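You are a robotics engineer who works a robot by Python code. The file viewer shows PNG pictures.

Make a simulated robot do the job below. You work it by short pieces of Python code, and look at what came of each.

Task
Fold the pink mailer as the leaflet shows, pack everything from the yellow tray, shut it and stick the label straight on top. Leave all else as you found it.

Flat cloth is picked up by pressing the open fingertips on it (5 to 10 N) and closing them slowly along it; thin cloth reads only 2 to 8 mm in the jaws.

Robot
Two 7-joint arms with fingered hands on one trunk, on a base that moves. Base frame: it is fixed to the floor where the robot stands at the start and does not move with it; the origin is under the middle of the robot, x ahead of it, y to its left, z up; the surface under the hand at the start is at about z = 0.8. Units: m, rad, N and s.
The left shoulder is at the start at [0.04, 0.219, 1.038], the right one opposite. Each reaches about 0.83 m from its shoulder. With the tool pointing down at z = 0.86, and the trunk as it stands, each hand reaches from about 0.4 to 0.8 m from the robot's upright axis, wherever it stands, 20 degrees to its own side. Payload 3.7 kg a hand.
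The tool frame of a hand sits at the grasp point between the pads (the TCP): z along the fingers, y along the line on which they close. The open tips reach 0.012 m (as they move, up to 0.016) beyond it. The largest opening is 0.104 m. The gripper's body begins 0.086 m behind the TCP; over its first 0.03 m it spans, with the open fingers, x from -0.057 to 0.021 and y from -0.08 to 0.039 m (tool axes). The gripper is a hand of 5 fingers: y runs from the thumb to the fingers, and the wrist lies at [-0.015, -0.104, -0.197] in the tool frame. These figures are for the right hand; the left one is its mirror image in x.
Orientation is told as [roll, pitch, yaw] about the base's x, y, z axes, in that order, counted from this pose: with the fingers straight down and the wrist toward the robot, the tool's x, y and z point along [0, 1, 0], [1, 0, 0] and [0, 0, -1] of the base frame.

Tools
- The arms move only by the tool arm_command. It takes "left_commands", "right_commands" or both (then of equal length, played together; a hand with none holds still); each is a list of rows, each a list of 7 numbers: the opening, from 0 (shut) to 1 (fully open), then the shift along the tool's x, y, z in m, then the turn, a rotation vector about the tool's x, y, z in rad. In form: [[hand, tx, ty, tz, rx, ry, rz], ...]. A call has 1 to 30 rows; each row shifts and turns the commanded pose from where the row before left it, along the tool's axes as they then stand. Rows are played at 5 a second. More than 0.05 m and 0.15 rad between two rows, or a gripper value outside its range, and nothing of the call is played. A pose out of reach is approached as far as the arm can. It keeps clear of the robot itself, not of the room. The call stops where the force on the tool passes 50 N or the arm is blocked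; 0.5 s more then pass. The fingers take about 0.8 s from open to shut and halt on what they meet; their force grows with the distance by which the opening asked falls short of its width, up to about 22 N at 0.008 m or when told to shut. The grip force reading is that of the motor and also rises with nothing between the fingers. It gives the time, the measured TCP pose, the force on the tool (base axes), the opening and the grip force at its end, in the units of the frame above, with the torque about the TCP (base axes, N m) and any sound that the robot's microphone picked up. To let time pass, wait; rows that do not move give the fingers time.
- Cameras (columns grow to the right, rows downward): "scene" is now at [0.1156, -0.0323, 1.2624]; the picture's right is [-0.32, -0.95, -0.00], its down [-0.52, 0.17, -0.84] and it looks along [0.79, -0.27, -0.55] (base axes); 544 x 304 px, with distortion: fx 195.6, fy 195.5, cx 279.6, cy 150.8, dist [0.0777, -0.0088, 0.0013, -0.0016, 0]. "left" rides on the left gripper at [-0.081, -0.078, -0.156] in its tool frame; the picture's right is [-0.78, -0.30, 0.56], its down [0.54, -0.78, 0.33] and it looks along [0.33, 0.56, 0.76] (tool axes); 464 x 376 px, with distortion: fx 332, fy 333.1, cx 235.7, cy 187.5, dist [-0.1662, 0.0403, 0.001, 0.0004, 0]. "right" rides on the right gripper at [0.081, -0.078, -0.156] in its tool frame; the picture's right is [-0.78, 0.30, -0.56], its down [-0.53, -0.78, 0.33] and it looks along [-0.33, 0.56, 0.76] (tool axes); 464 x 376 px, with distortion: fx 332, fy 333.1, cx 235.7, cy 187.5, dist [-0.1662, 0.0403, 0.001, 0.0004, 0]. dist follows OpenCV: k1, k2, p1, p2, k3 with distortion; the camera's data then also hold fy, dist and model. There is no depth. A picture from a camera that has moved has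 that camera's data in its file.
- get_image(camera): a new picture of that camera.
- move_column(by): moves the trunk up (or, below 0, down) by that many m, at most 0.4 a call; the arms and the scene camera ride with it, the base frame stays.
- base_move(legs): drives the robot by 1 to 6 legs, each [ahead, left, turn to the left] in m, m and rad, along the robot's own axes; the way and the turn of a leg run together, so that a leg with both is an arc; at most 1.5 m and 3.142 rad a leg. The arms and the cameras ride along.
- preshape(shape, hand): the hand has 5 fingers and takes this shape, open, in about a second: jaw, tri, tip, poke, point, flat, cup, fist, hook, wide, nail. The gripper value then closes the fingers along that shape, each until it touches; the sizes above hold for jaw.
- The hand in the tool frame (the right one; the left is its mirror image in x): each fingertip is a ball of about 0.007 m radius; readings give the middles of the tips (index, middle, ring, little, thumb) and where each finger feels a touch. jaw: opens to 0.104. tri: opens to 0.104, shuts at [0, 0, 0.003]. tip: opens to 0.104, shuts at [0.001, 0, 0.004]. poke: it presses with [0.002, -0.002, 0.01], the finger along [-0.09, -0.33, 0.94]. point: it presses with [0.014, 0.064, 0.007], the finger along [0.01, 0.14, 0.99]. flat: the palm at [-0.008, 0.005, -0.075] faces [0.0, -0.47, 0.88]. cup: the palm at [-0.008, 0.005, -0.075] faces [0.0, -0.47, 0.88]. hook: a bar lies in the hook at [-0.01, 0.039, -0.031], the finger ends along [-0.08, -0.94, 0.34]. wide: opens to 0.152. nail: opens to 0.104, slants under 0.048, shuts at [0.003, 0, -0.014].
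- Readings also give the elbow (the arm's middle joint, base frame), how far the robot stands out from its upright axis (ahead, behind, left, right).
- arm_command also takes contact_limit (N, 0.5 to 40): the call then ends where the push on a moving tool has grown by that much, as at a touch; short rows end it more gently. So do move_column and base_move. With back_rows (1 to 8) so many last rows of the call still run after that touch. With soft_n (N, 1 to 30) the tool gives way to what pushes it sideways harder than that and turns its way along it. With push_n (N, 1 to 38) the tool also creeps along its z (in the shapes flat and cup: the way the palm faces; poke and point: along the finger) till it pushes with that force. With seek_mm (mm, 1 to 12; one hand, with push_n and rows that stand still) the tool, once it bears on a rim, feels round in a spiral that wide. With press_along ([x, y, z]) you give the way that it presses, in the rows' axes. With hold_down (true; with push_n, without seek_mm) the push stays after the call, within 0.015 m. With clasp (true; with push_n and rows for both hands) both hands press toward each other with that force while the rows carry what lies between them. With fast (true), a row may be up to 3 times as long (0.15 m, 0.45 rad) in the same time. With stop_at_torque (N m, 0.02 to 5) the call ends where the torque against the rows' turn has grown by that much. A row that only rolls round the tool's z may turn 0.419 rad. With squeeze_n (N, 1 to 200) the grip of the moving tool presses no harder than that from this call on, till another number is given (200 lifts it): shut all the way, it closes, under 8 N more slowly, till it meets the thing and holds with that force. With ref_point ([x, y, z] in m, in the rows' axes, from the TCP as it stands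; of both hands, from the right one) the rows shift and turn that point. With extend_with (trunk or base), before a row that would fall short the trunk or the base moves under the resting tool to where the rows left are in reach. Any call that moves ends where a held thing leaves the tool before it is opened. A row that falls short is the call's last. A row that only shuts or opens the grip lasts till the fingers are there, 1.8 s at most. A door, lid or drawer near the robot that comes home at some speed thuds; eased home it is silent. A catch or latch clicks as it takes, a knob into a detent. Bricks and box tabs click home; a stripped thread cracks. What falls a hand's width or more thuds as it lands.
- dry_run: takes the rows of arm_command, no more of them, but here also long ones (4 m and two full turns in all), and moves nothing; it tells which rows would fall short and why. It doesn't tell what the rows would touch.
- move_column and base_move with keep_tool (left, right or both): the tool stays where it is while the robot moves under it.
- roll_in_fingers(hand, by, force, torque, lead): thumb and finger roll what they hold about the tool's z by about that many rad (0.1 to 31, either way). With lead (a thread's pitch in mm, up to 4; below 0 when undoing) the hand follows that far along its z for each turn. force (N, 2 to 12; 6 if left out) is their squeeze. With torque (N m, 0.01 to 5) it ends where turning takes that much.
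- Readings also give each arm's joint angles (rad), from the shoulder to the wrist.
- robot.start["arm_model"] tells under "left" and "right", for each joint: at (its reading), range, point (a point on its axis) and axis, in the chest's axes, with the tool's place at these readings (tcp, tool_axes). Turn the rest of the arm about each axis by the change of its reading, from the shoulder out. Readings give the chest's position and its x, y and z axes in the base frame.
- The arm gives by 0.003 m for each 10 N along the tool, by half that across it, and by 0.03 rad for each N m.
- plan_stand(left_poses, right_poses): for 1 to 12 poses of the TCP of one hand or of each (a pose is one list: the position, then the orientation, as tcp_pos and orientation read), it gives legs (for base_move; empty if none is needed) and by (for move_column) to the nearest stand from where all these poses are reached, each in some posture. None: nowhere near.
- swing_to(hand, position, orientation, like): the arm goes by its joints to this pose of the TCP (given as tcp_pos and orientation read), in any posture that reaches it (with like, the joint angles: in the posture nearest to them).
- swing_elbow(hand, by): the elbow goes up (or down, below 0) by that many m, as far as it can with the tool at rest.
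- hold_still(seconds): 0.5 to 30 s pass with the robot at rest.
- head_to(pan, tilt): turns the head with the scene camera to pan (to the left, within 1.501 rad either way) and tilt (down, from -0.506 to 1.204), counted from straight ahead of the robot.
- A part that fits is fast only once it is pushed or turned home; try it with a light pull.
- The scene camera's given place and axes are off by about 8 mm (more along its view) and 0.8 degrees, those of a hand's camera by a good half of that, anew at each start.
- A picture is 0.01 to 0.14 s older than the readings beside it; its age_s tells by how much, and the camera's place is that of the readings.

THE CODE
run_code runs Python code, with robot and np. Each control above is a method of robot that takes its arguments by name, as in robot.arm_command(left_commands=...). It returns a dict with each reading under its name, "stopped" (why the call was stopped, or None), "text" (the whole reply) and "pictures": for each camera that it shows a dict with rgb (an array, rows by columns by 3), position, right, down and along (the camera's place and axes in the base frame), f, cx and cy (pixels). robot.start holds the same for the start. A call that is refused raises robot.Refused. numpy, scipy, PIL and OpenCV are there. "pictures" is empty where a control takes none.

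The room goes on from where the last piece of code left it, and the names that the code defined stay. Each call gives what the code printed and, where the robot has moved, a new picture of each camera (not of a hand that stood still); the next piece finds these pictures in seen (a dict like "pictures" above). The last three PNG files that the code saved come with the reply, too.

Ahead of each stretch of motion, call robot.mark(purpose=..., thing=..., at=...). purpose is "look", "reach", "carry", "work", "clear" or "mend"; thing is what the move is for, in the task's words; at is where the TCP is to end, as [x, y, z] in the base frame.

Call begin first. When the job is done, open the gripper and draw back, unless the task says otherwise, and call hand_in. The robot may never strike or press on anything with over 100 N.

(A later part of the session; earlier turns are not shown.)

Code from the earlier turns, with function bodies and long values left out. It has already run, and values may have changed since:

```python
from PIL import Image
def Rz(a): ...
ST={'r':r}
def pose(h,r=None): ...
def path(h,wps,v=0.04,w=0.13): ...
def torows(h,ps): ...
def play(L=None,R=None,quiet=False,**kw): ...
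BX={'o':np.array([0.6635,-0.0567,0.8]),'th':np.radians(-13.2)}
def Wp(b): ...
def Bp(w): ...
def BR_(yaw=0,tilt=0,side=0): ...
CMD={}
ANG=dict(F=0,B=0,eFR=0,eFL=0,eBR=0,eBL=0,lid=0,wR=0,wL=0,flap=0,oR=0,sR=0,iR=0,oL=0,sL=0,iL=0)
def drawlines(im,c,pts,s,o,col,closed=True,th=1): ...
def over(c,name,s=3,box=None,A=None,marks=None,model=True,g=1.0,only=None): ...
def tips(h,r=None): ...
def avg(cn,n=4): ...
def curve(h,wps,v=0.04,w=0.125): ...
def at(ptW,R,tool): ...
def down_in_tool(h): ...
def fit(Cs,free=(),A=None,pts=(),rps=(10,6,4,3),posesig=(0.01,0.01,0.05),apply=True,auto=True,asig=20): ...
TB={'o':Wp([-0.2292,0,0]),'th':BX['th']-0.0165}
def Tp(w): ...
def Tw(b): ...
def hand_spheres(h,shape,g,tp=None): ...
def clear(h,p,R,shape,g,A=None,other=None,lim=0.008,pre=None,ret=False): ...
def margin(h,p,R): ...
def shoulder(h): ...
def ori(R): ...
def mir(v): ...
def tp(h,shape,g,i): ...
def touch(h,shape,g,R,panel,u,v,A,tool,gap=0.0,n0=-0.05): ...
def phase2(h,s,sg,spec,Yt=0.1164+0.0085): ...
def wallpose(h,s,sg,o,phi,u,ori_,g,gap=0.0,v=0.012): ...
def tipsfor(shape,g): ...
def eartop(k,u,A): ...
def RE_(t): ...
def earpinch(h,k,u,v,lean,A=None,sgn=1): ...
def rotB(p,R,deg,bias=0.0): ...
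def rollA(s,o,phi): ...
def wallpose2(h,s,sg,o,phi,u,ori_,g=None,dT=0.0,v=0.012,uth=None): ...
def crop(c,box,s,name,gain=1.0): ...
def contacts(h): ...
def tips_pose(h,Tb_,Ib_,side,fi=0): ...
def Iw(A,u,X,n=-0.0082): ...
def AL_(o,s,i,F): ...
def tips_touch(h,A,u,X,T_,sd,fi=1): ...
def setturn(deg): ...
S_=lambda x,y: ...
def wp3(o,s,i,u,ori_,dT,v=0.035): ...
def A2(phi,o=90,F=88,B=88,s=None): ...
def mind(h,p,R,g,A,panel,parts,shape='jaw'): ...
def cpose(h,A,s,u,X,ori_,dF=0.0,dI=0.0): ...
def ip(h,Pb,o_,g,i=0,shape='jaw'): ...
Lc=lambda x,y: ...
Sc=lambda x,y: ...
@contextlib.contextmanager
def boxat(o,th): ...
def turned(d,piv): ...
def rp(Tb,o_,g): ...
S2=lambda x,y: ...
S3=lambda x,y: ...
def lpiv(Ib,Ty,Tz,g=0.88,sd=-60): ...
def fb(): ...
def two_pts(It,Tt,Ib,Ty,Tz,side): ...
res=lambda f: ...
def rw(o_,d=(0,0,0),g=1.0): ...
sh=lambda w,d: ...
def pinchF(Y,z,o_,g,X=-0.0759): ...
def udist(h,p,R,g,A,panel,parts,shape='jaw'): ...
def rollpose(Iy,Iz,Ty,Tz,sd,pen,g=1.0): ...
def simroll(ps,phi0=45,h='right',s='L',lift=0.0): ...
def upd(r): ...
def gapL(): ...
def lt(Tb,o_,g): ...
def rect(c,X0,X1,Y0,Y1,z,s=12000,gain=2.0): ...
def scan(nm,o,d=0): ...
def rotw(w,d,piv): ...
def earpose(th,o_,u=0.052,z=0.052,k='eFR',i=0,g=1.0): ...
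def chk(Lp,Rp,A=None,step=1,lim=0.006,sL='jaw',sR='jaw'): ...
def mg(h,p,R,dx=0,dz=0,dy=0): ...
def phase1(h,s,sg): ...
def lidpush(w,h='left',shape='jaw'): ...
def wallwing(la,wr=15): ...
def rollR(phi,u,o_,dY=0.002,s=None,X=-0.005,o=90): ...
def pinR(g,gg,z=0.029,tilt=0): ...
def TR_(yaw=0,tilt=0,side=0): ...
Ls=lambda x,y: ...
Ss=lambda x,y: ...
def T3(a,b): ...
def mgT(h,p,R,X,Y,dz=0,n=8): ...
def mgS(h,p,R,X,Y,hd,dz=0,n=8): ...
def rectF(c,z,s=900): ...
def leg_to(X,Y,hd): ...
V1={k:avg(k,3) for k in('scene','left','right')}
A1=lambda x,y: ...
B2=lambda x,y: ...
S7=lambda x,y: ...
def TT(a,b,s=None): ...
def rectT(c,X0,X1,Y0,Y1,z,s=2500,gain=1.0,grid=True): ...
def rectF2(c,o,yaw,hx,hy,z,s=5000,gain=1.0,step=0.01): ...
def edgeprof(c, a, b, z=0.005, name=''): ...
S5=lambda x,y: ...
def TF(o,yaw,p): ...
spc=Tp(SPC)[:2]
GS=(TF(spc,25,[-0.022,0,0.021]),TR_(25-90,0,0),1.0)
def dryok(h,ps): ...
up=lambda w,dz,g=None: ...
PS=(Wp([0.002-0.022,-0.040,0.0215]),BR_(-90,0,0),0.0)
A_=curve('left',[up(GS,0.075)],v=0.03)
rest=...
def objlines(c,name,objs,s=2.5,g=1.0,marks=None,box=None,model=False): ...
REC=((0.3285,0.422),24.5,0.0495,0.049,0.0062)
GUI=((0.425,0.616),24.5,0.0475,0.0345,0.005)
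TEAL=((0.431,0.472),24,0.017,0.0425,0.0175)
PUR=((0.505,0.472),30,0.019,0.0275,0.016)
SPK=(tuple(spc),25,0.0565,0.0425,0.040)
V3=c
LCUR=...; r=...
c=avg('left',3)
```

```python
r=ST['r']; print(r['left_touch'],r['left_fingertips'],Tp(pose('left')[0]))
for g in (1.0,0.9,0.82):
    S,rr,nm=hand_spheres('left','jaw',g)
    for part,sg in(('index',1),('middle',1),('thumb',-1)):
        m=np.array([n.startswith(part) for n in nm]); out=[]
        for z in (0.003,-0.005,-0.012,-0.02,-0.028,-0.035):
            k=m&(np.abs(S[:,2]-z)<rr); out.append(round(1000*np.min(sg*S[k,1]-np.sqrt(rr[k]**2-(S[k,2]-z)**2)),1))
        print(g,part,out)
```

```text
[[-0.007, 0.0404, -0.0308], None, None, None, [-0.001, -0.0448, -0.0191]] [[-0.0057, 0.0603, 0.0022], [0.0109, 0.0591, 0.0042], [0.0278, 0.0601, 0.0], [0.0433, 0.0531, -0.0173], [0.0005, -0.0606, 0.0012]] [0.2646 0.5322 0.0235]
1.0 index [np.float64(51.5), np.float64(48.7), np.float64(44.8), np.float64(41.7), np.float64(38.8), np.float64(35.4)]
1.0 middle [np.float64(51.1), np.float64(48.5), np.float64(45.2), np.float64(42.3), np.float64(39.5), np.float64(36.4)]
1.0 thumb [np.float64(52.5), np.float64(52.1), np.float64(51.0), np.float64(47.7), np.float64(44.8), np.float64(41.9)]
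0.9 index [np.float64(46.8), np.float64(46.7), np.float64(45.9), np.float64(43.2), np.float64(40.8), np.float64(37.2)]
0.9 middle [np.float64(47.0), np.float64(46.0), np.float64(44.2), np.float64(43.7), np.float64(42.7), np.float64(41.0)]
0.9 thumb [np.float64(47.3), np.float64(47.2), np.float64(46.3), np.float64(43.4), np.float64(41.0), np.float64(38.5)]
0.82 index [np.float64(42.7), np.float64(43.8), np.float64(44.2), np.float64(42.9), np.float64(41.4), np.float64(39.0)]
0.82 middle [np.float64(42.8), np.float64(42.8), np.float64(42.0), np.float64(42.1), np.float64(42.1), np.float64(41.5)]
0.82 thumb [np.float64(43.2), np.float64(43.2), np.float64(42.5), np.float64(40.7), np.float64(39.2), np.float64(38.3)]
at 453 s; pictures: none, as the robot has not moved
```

```python
CMD['left']=GS[:2]
GS2=(TF(spc,25,[-0.031,0,0.0285]),GS[1],1.0)
r=play(L=[up(GS,0.006),GS2,up(GS2,0,0.8),up(GS2,0,0.6),up(GS2,0,0.6),up(GS2,0,0.6)]); print(r['left_fingertips'])
if not r['stopped'] and 0.075<r['left_grip_width']<0.095:
    robot.mark(purpose='carry',thing='speaker',at=PS[0].tolist())
    CMD['left']=GS2[:2]; r=play(L=[up(GS2,0.004,0.6),up(GS2,0.012,0.6),up(GS2,0.025,0.6),up(GS2,0.04,0.6)]); LCUR=up(GS2,0.04,0.6)
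c=avg('left',3); objlines(c,'c.png',[SPK[:4]+(0.08,)])
```

```text
t 455.5 stopped: None
  left [0.8116 0.444  0.8301] [-0.002 -0.001 -1.368] F [-0.4, 1.3, 3.6] T [0.02, -0.02, 0.0] w 0.0875 ff 21.7
  > left_mean force: [-0.13, 0.25, 0.69]
  > left_touch: [[-0.0065, 0.0419, -0.0128], [0.0108, 0.0419, 0.0045], -, [0.0439, 0.0406, -0.0211], [-0.0013, -0.043, -0.0033]]
  > right_mean force: [0.14, -0.08, 0.09]
  > left joints allow a turn about the tool's z of: [0.524, -1.92]
[[-0.0059, 0.0512, 0.005], [0.0113, 0.0477, 0.0033], [0.0284, 0.0476, -0.0006], [0.0417, 0.0483, -0.0149], [-0.0013, -0.0477, 0.0043]]
t 456.8 stopped: None
  left [0.8126 0.4445 0.8694] [-0.005  0.    -1.369] F [0.7, -0.4, -1.9] T [-0.02, 0.08, 0.03] w 0.0875 ff 21.9
  > left_touch: [[-0.007, 0.042, -0.0132], [0.0114, 0.0426, 0.0047], [0.0274, 0.0426, 0.0001], [0.0435, 0.0414, -0.02], [-0.0011, -0.0424, -0.0048]]
  > left joints allow a turn about the tool's z of: [2.094, -3.491]
at 457 s; pictures: scene, left, c.png
```

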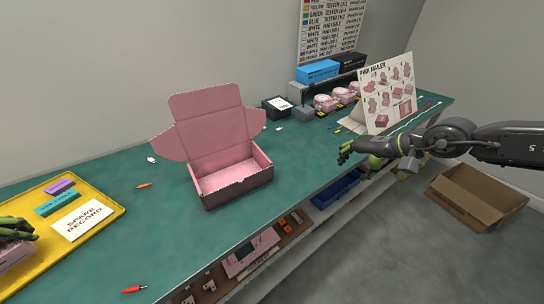

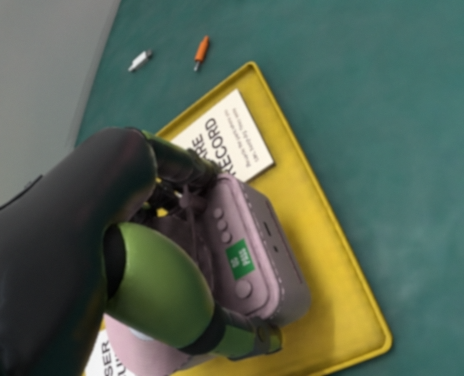

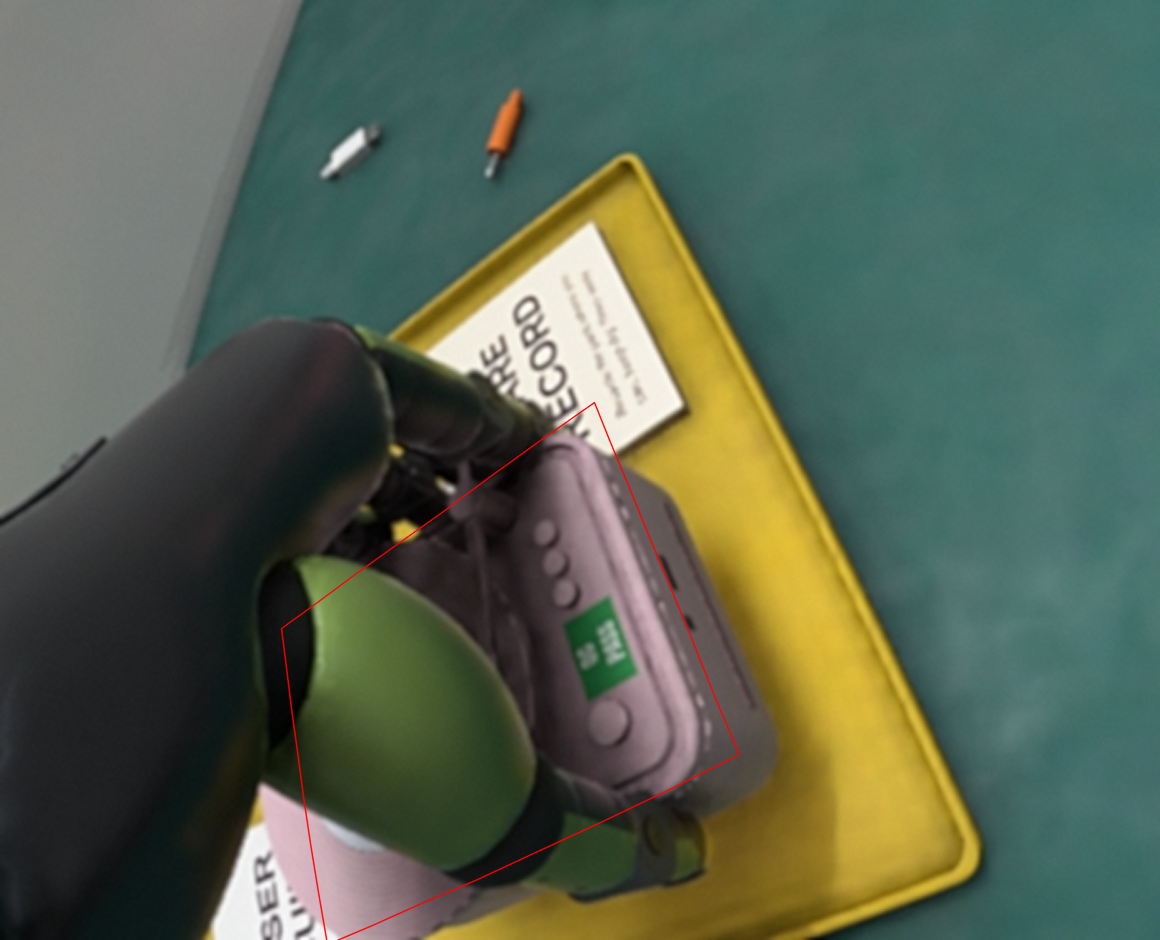

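```python
PS=(Wp([-0.030,-0.040,0.029]),BR_(-90,0,0),0.6)
CMD['left']=LCUR[:2]
ps=curve('left',[(Tw([0.235,0.48,0.125]),TR_(-68,0,0),0.6),(Tw([0.18,0.27,0.145]),TR_(-82,0,0),0.6),(Wp([-0.034,0.03,0.14]),BR_(-89,0,0),0.6),up(PS,0.098)],v=0.034)
chk(ps,None,lim=0.01); print(len(ps))
if dryok('left',ps):
    r=play(L=ps); LCUR=ps[-1]
C={k:avg(k,3) for k in('scene','left')}; over(C['scene'],'a.png',6,(130,80,330,230)); over(C['left'],'c.png',2.5)
```

```text
18
t 461.6 stopped: None
  left [ 0.6073 -0.0641  0.9273] [-0.001  0.002 -1.876] F [0.3, 0.0, -2.6] T [0.07, 0.08, 0.0] w 0.0857 ff 21.5
  > left_touch: [[-0.007, 0.0422, -0.0138], [0.011, 0.0418, 0.0039], [0.0282, 0.0416, 0.0017], [0.0437, 0.0409, -0.0188], [-0.0004, -0.0432, -0.0022]]
  > left joints allow a turn about the tool's z of: [1.396, -3.142]
at 462 s; pictures: scene, left, a.png, c.png
```

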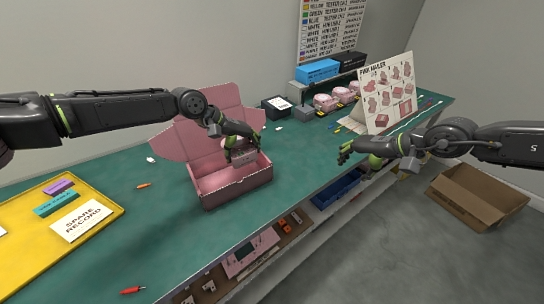

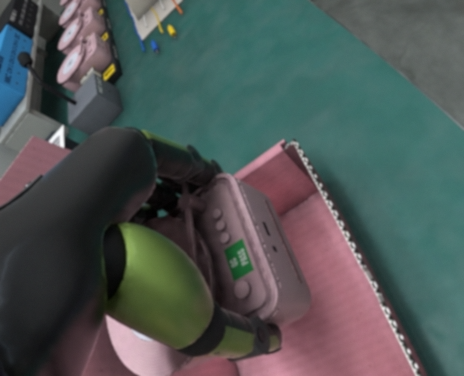

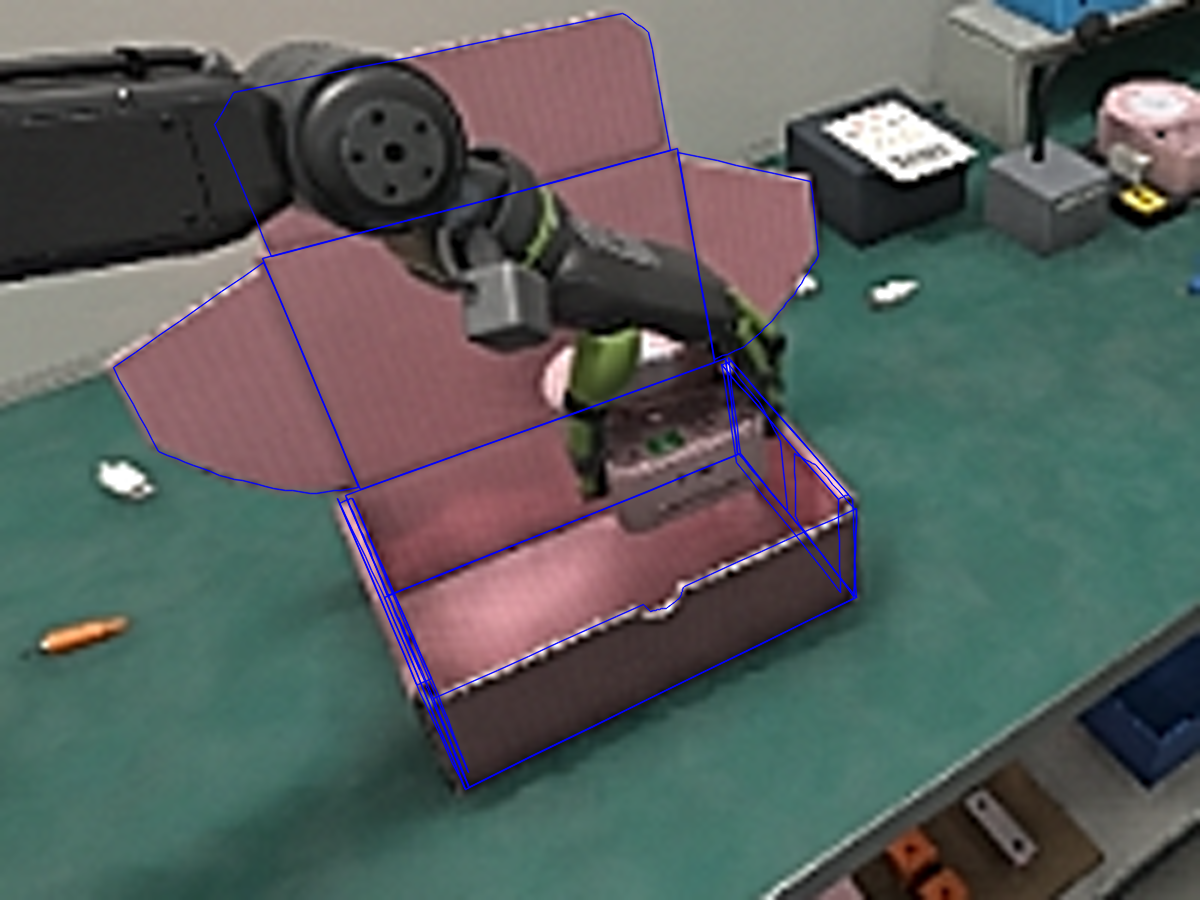

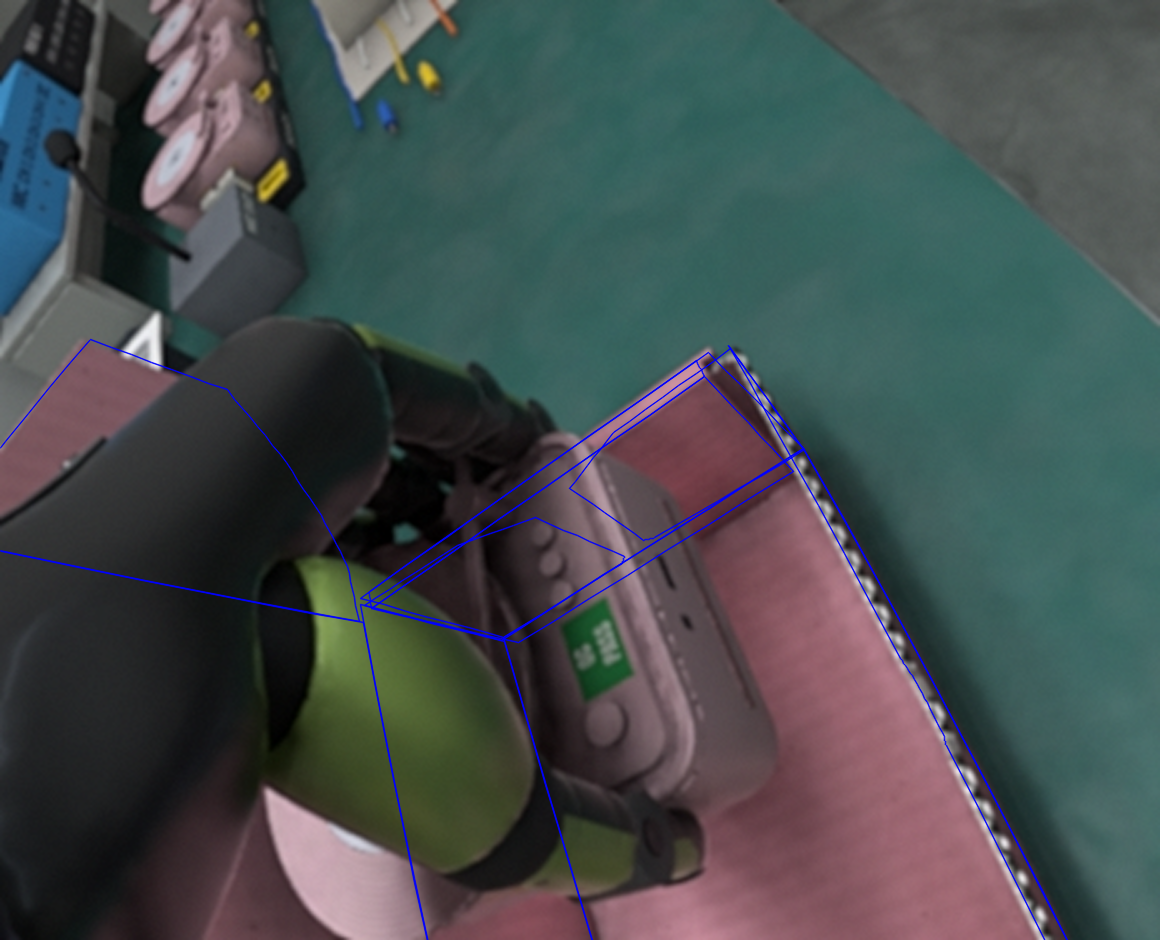

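```python
CMD['left']=LCUR[:2]
PSb=(Wp([-0.029,-0.040,0.029]),BR_(-90,0,3),0.6)
r=play(L=path('left',[up(PSb,0.014)],v=0.017)); fb()
if not r['stopped'] and r['left_force'][2]<0:
    CMD['left']=up(PSb,0.014)[:2]; r=play(L=path('left',[up(PSb,-0.002)],v=0.004),contact_limit=4); fb(); print(Bp(pose('left')[0]))
C={k:avg(k,3) for k in('left',)}; over(C['left'],'c.png',2.5)
```

```text
off left [ 0.001   0.0008 -0.0028] 0.003
t 463.1 stopped: None
  left [ 0.6083 -0.0632  0.8421] [ 0.053  0.003 -1.876] F [-0.3, -0.2, -2.3] T [0.04, 0.06, 0.02] w 0.0857 ff 22.3
  > left_touch: [[-0.0075, 0.042, -0.014], [0.0112, 0.0417, 0.0037], [0.028, 0.0418, 0.0007], [0.0441, 0.0408, -0.0182], [-0.0018, -0.0428, -0.0032]]
  > left joints allow a turn about the tool's z of: [1.396, 0.0]
FL [-0.2 -0.3 -2.3] FR [ 0.1  0.3 -0.3]
 cL [[-0.0365, -0.081, 0.0536], [-0.0169, -0.0806, 0.0369], [-0.0003, -0.0807, 0.0408], [0.0148, -0.0797, 0.0606], [-0.0304, 0.0039, 0.0434]] 
 cR None
t 464.2 stopped: None
  left [ 0.6069 -0.0644  0.8298] [ 0.053  0.001 -1.876] F [-0.4, 0.5, 1.3] T [0.04, 0.05, 0.0] w 0.0853 ff 22.4
  > left_touch: [[-0.0069, 0.0421, -0.0141], [0.0107, 0.0424, 0.0044], [0.0281, 0.0417, 0.0007], [0.0441, 0.0404, -0.0193], [-0.0006, -0.043, -0.0035]]
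  > left joints allow a turn about the tool's z of: [1.396, 0.0]
FL [-0.5  0.4  1.3] FR [-0.1 -0.1 -0.2]
 cL [[-0.0369, -0.0826, 0.0415], [-0.0183, -0.0828, 0.024], [-0.0011, -0.0821, 0.0286], [0.0138, -0.0808, 0.0494], [-0.0302, 0.0025, 0.0314]] 
 cR None
[-0.0293 -0.0405  0.0279]
at 464 s; pictures: scene, left, c.png
```

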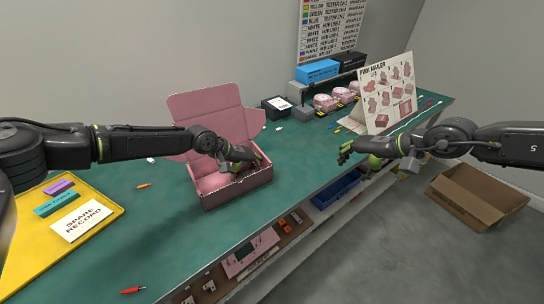

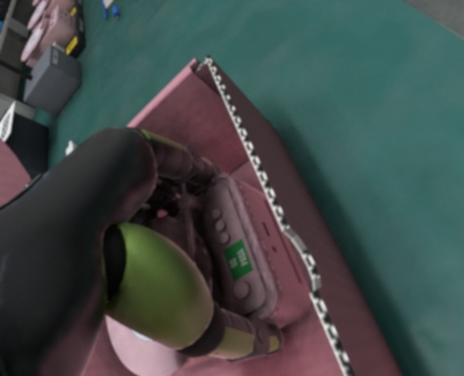

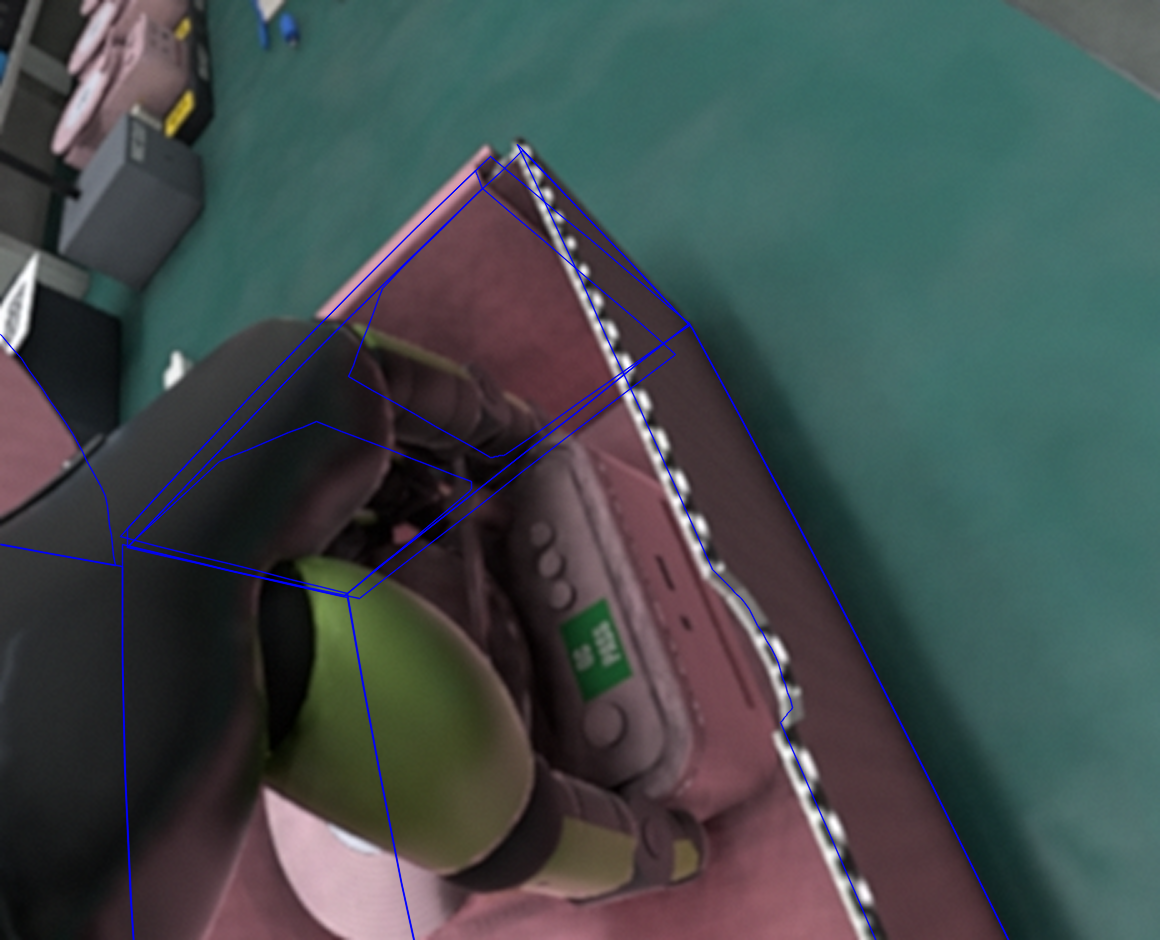

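```python
b0=up(PSb,-0.002); CMD['left']=b0[:2]
b1=sh(b0,[0,-0.001,0.003]); b2=sh(b0,[0,-0.0055,0.003]); b3=sh(b0,[0,-0.0055,0.001])
r=play(L=[b1,b2,b3,b3],quiet=True); fb()
CMD['left']=b3[:2]
o1=sh(b3,[0,0.0015,0])[:2]+(0.86,); o2=sh(b3,[0,0.003,0.002])[:2]+(0.92,)
robot.mark(purpose='clear',thing='speaker',at=up(o2,0.1)[0].tolist())
r=play(L=[o1,o2,o2],quiet=True); fb(); print(r['stopped'])
CMD['left']=o2[:2]
ps=path('left',[up(o2,0.012),up(o2,0.09)],v=0.02); r=play(L=ps); LCUR=ps[-1]
C={k:avg(k,3) for k in('scene','left')}; over(C['scene'],'a.png',6,(130,80,330,230)); over(C['left'],'c.png',2.5)
```

```text
FL [ 0.5  0.6 -0.4] FR [-0.2  0.2  0.4]
 cL [[-0.0354, -0.0868, 0.0419], [-0.017, -0.0868, 0.0243], [0.0005, -0.0868, 0.0285], [0.0146, -0.0856, 0.0488], [-0.0294, -0.0016, 0.0306]] 
 cR None
FL [0.4 0.  1.1] FR [-0.6 -0.6  0.1]
 cL [[-0.0348, -0.082, 0.0396], None, None, None, [-0.0295, 0.004, 0.0397]] 
 cR None
None
t 467.7 stopped: None
  left [ 0.6069 -0.066   0.922 ] [ 0.055  0.005 -1.876] F [0.1, 0.3, -0.6] T [0.02, 0.01, 0.0] w 0.0962 ff 0.0
  > left joints allow a turn about the tool's z of: [1.396, -0.175]
at 468 s; pictures: scene, left, a.png, c.png
```

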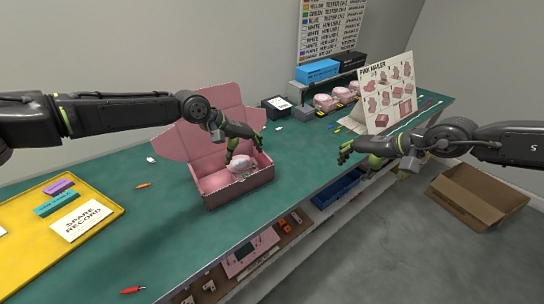

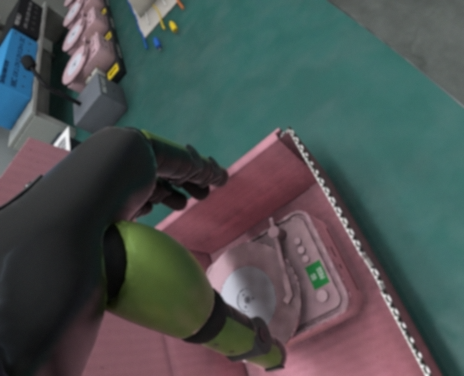

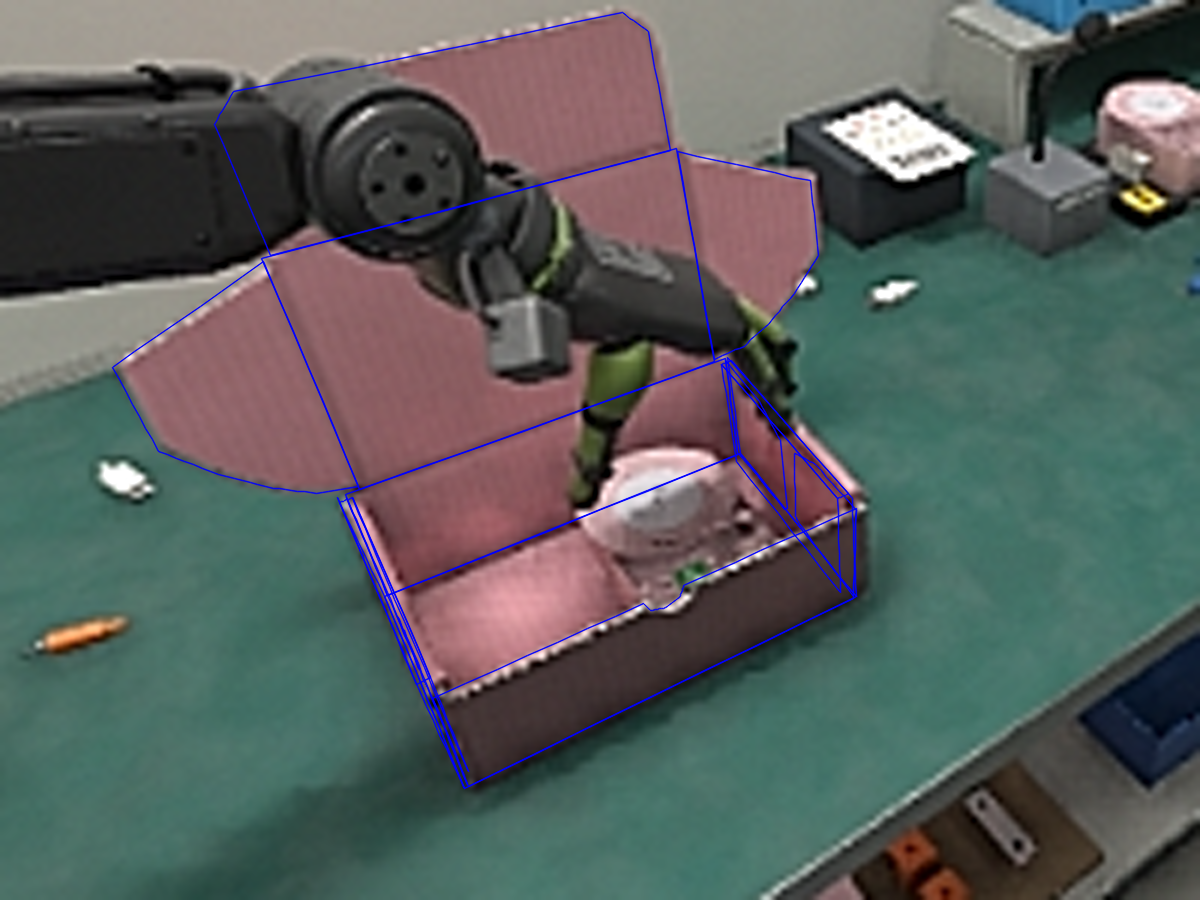

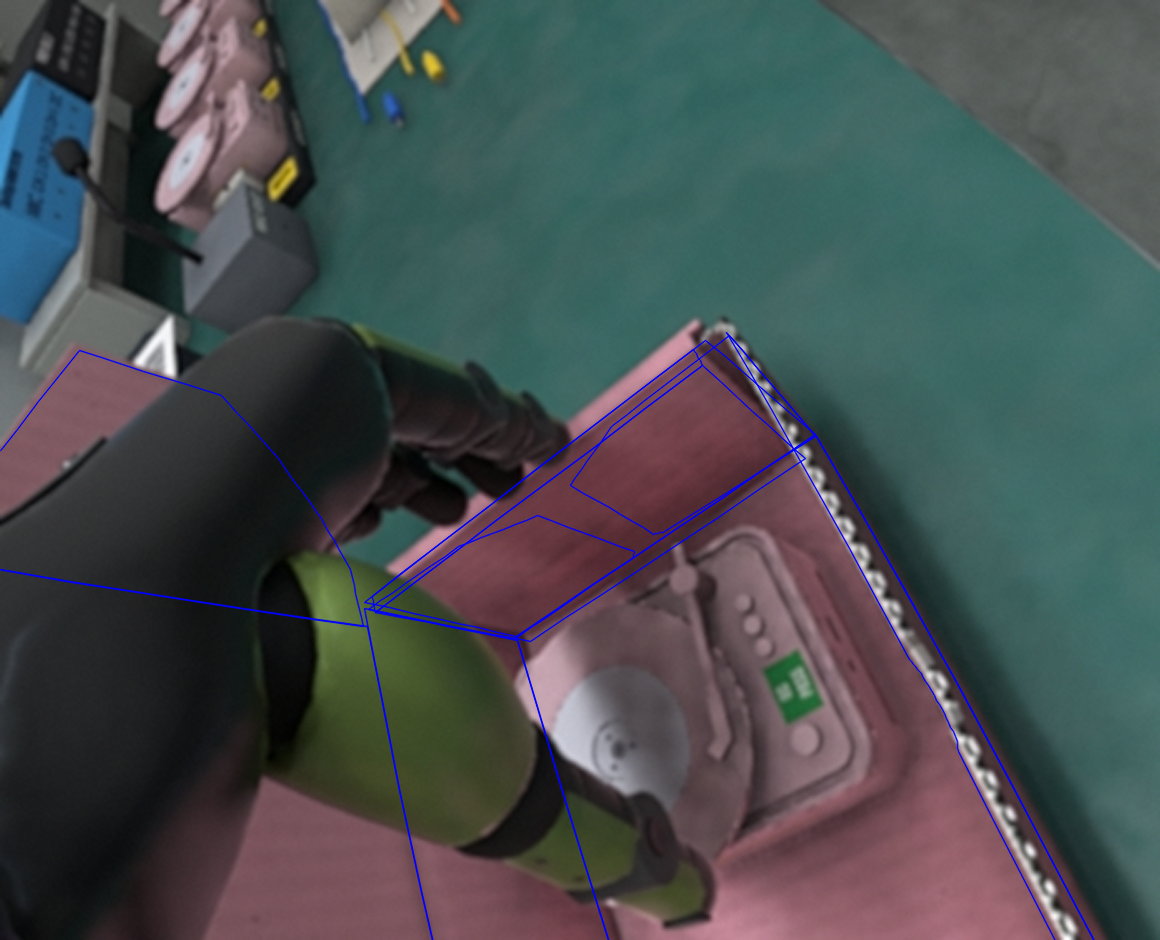

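```python
S6=lambda x,y:(130+x/6,80+y/6)
pts=[(C['left'],'oR',(0.083,-0.0759),Lc(698,322)),(C['left'],'F',(0.0813,0.1145),Lc(728,322)),(C['left'],'F',(0.0813,0.011),Lc(915,660)),(C['left'],'F',(0.0813,-0.011),Lc(955,742)),(C['left'],'base',(-0.0747,-0.1075),Lc(795,466)),
(C['scene'],'F',(0.0703,0),S6(672,603)),(C['scene'],'base',(-0.0759,0.1164),S6(467,786)),(C['scene'],'F',(0.0813,-0.1145),S6(428,692)),(C['scene'],'F',(0.0813,0.1145),S6(865,505))]
fit([C['scene']],['F'],pts=pts,auto=False,posesig=(0.01,0.01,0.05),asig=2)
print(Tp(BX['o']),np.degrees(BX['th']-TB['th']))
bo=Tp(BX['o'])[:2]; by=np.degrees(BX['th']-TB['th'])
Image.fromarray(np.hstack([rectF2(C['left'],bo,by,0.085,0.12,0.0405,3000,1.5),rectF2(C['scene'],bo,by,0.085,0.12,0.0485,3000,1.0)])).save('a.png')
```

```text
n [] rms 4.74 shift(box axes) [ 0.0022 -0.0024] turn -0.43 {'F': (np.float64(83.8), np.float64(0.6))}
[0.2102 0.0219 0.    ] -4.590938926199123
at 468 s; pictures: a.png
```

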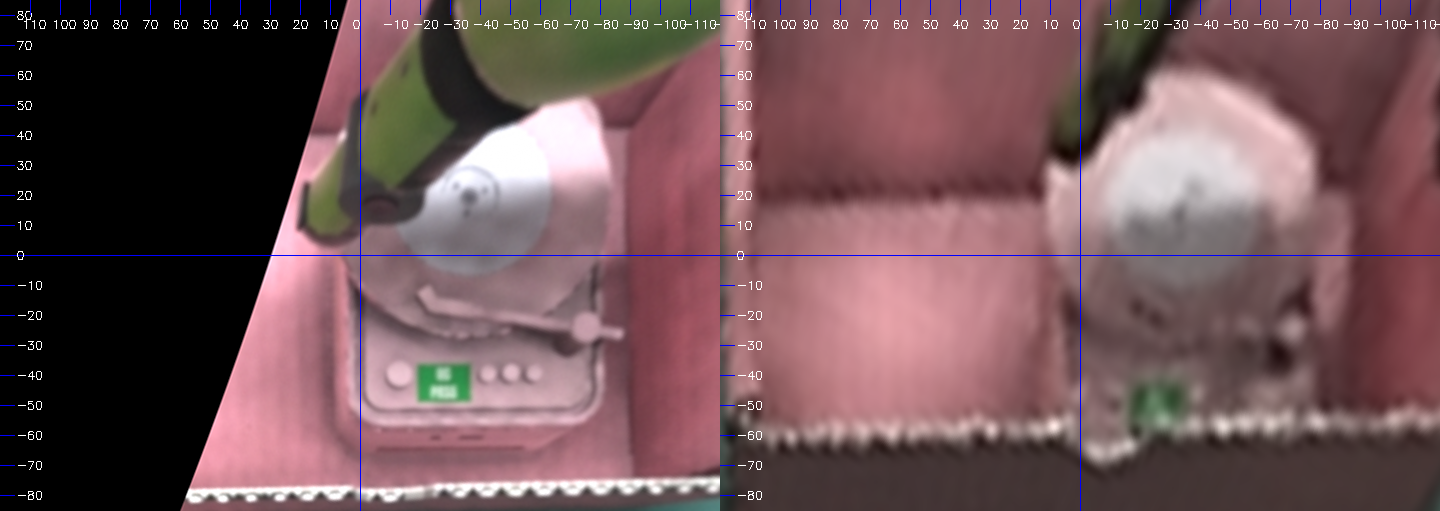

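```python
ANG['F']=85
Image.fromarray(np.hstack([rectF2(V3,REC[0],24.5,0.08,0.08,0.0062,4000,1.0),rectF2(V1['left'],REC[0],24.5,0.08,0.08,0.0062,4000,1.0)])).save('a.png')
Image.fromarray(np.hstack([rectF2(V3,REC[0],24.5,0.08,0.08,0.010,4000,1.0),rectF2(V1['left'],REC[0],24.5,0.08,0.08,0.010,4000,1.0)])).save('b.png')
GRc=(TF(REC[0],24.5,[0.0015,-0.010,0.0125]),TR_(24.5,0,0),1.0)
print(margin('left',*GRc[:2]))
def recpose(Yc,zc,roll,g=0.0,X=0.0,off=0.010):
    R=BR_(0,0,roll); return (at(Wp([X,Yc,zc]),R,[off,0,0.0083]),R,g)
for a in [(0.062,0.125,28),(0.060,0.072,28),(0.056,0.05,24),(0.056,0.025,14),(0.056,0.009,5)]:
    w=recpose(*a); print(a,margin('left',*w[:2]),clear('left',*w[:2],'jaw',0.95,lim=0.008))
```

```text
0.72
(0.062, 0.125, 28) 0.07 
(0.06, 0.072, 28) 0.09 
(0.056, 0.05, 24) 0.08 
(0.056, 0.025, 14) 0.15 
(0.056, 0.009, 5) 0.27 index3/base+ 4, middle3/base+ 4, thumb3/base+ 5, index3/table 5, middle3/table 6, thumb3/table 6
at 468 s; pictures: a.png, b.png
```

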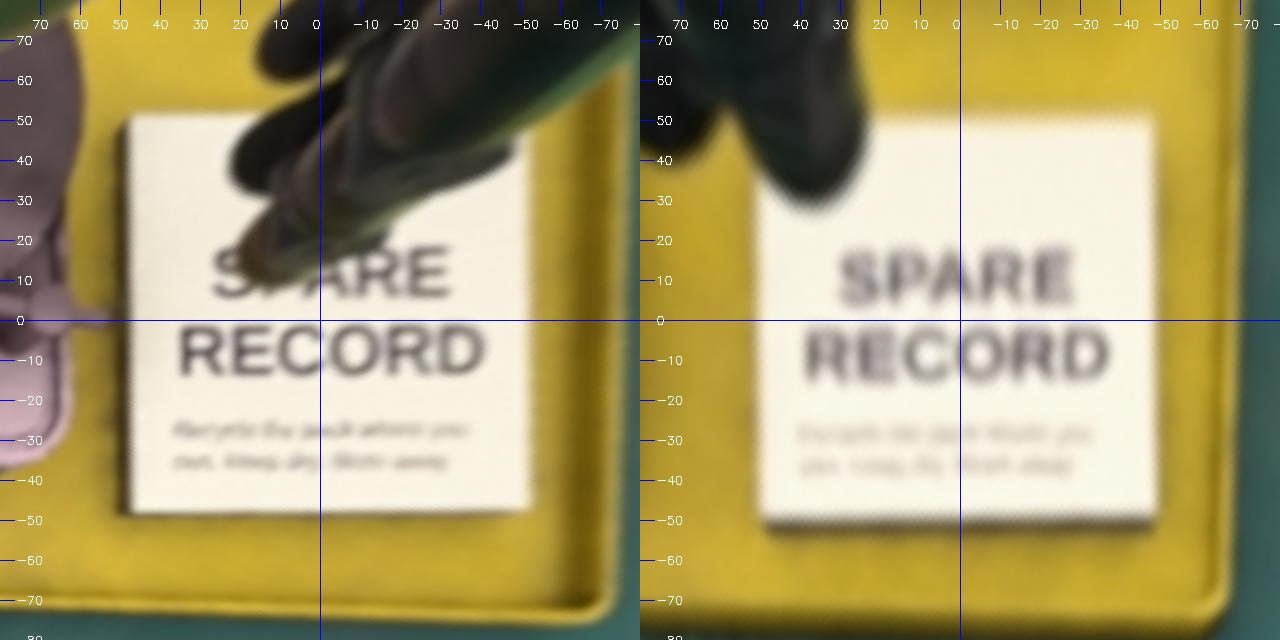

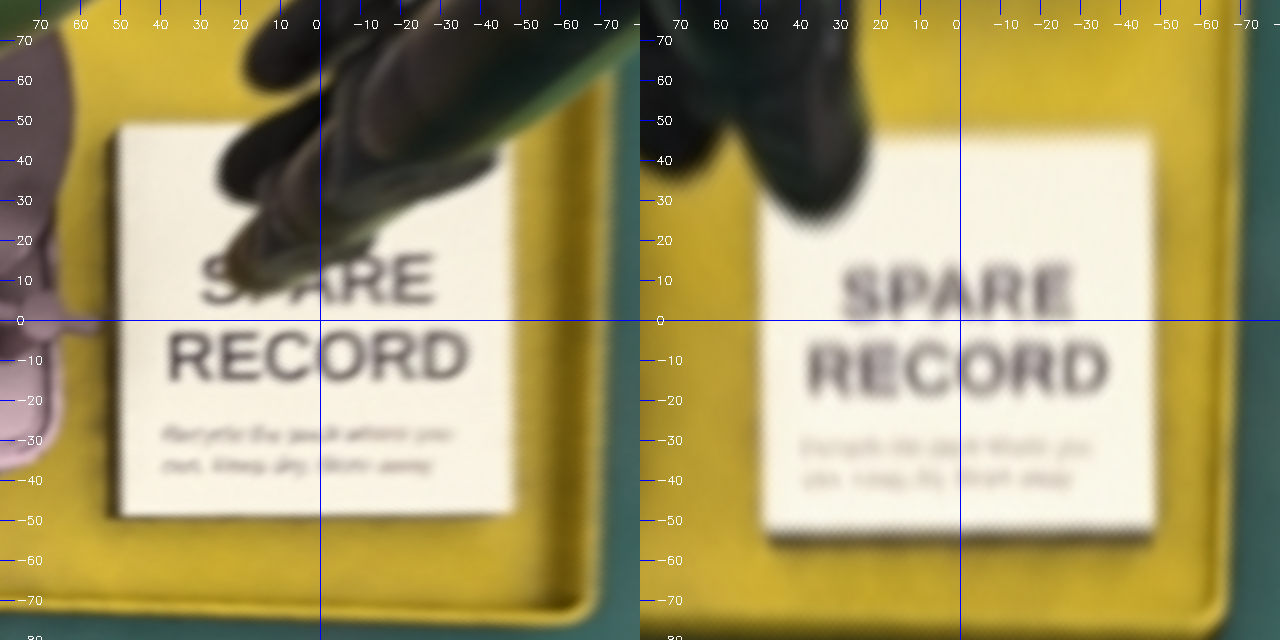

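```python
REC=(tuple(Tp(TF(REC[0],24.5,[0.0005,0,0]))[:2]),24.7,0.0495,0.0495,0.0065)
GRc=(TF(REC[0],24.7,[0.0,-0.010,0.0125]),TR_(24.7,0,0),1.0)
CMD['left']=LCUR[:2]
ps=curve('left',[(Wp([-0.04,0.06,0.14]),BR_(-65,0,0),1.0),(Tw([0.20,0.28,0.13]),TR_(-20,0,0),1.0),(GRc[0]+[0,0,0.06]+Rz(TB['th'])@[-0.01,-0.01,0],TR_(20,0,0),1.0),up(GRc,0.022)],v=0.035); chk(ps,None,lim=0.012); print(len(ps))
later=[GRc,up(GRc,0.08),(Tw([0.21,0.28,0.14]),TR_(10,0,10),1.0),recpose(0.062,0.125,28,1.0),recpose(0.060,0.072,28,1.0),recpose(0.056,0.05,24,1.0),recpose(0.056,0.009,5,1.0)]
print(dryok('left',ps[::2]+[ps[-1]]+later))
if dryok('left',ps):
    robot.mark(purpose='reach',thing='spare record',at=GRc[0].tolist()); r=play(L=ps); LCUR=ps[-1]
    c=avg('left',3); objlines(c,'c.png',[REC,GUI,TEAL,PUR],marks=[GRc[0]+GRc[1]@tp('left','jaw',1,i)-[0,0,0.003] for i in (0,1,4)]); V4=c
```

```text
18
True
t 472.4 stopped: None
  left [0.8599 0.3132 0.8367] [ 0.004 -0.004  0.196] F [0.1, -0.4, 0.1] T [-0.02, -0.03, 0.02] w 0.0976 ff 0.1
  > left joints allow a turn about the tool's z of: [2.967, -2.443]
at 473 s; pictures: scene, left, c.png
```

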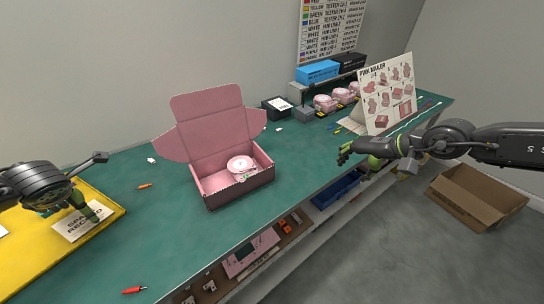

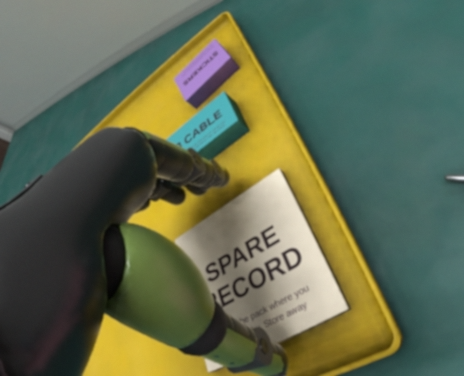

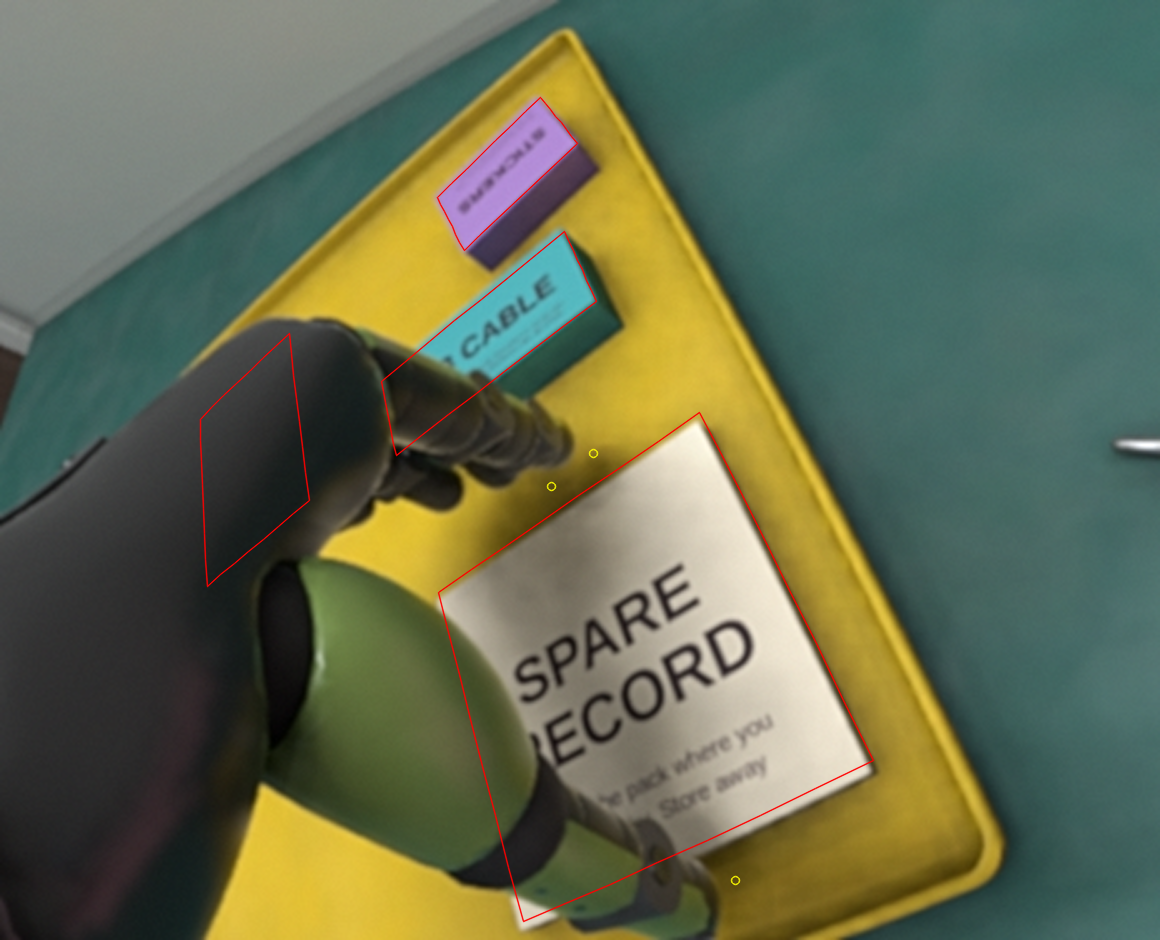

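```python
print(ST['r']['left_fingertips'])
GRc=(TF(REC[0],24.7,[-0.0015,-0.010,0.0135]),TR_(24.7,0.7,0),1.0)
CMD['left']=LCUR[:2]
r=play(L=path('left',[up(GRc,0.003)],v=0.007)+[up(GRc,0.0)],quiet=True)
def tT(h='left'): 
    r=ST['r']; p,R=pose(h); t=r.get(h+'_touch')
    print('  F',r[h+'_force'],r.get(h+'_mean force'),'w',r[h+'_grip_width'],'ff',r[h+'_finger_force'],r['stopped'],'\n  tips',Tp(tips(h)).round(4).tolist(),'\n  touch',t)
tT()
p2,R2=pose('left'); r=play(L=[(p2,R2,1.0)]*3,push_n=4,press_along=down_in_tool('left'),quiet=True); tT()
```

```text
[[-0.0061, 0.0537, 0.0039], [0.0111, 0.0588, 0.0036], [0.0275, 0.0595, -0.0002], [0.0428, 0.0572, -0.0196], [-0.0003, -0.0589, 0.0022]]
  F [0.0, -0.2, -0.5] None w 0.0976 ff 0.0 None 
  tips [[0.3858, 0.4294, 0.01], [0.3818, 0.4459, 0.0108], [0.3756, 0.4611, 0.0147], [0.3669, 0.4739, 0.0341], [0.2794, 0.3866, 0.0106]] 
  touch None
  F [0.3, -0.3, 3.8] [-0.21, 0.15, 1.55] w 0.0984 ff 0.0 None 
  tips [[0.388, 0.4306, 0.0099], [0.3811, 0.4459, 0.0101], [0.3748, 0.4611, 0.0139], [0.3661, 0.4739, 0.0333], [0.2789, 0.3865, 0.0093]] 
  touch [None, [0.0088, 0.0626, 0.0108], None, None, [-0.0003, -0.0609, 0.0089]]
at 477 s; pictures: scene, left
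```

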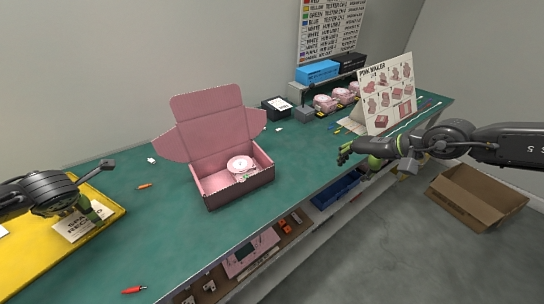

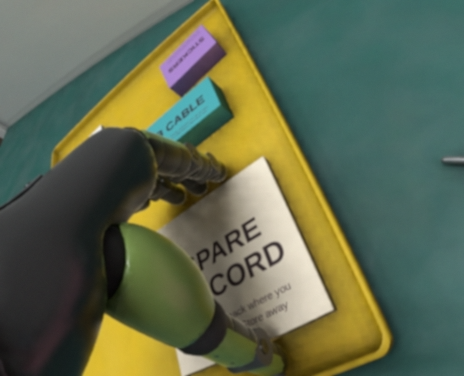

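```python
p2,R2=pose('left'); CMD['left']=None
r=play(L=[(p2,R2,0.0)]*4,push_n=3,press_along=down_in_tool('left'),squeeze_n=10,quiet=True); tT()
p2,R2=pose('left'); g0=(p2,R2,0.0)
if r['left_grip_width']>0.085:
    robot.mark(purpose='carry',thing='spare record',at=recpose(0.056,0.009,5)[0].tolist())
    r=play(L=[up(g0,0.005),up(g0,0.012),up(g0,0.02),up(g0,0.028)],quiet=True); tT(); LCUR=up(g0,0.028)
c=avg('left',3); objlines(c,'c.png',[REC[:4]+(0.0065+Tp(pose('left')[0])[2]-Tp(p2)[2],)]); s=avg('scene',3); crop(s,(20,150,150,260),8,'a.png')
```

```text
F [-1.1, -0.6, 3.7] [-0.4, 0.14, 3.61] w 0.0914 ff 10.2 None 
  tips [[0.3843, 0.4285, 0.0097], [0.3788, 0.4435, 0.0108], [0.3698, 0.4599, 0.0148], [0.3596, 0.4701, 0.0283], [0.2853, 0.3895, 0.0089]] 
  touch [[-0.0059, 0.0506, 0.0043], [0.0095, 0.0539, 0.0078], [0.0277, 0.0502, 0.0054], None, [-0.0002, -0.0471, 0.0025]]
  F [-0.2, 0.4, -0.3] None w 0.0895 ff 10.3 None 
  tips [[0.3859, 0.4285, 0.0362], [0.3802, 0.444, 0.0359], [0.3699, 0.4591, 0.0382], [0.361, 0.4706, 0.0534], [0.2868, 0.3908, 0.0344]] 
  touch [[-0.0055, 0.0511, 0.0031], [0.0108, 0.0509, 0.0057], None, None, [0.0004, -0.0456, 0.0015]]
at 479 s; pictures: scene, left, c.png, a.png
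```

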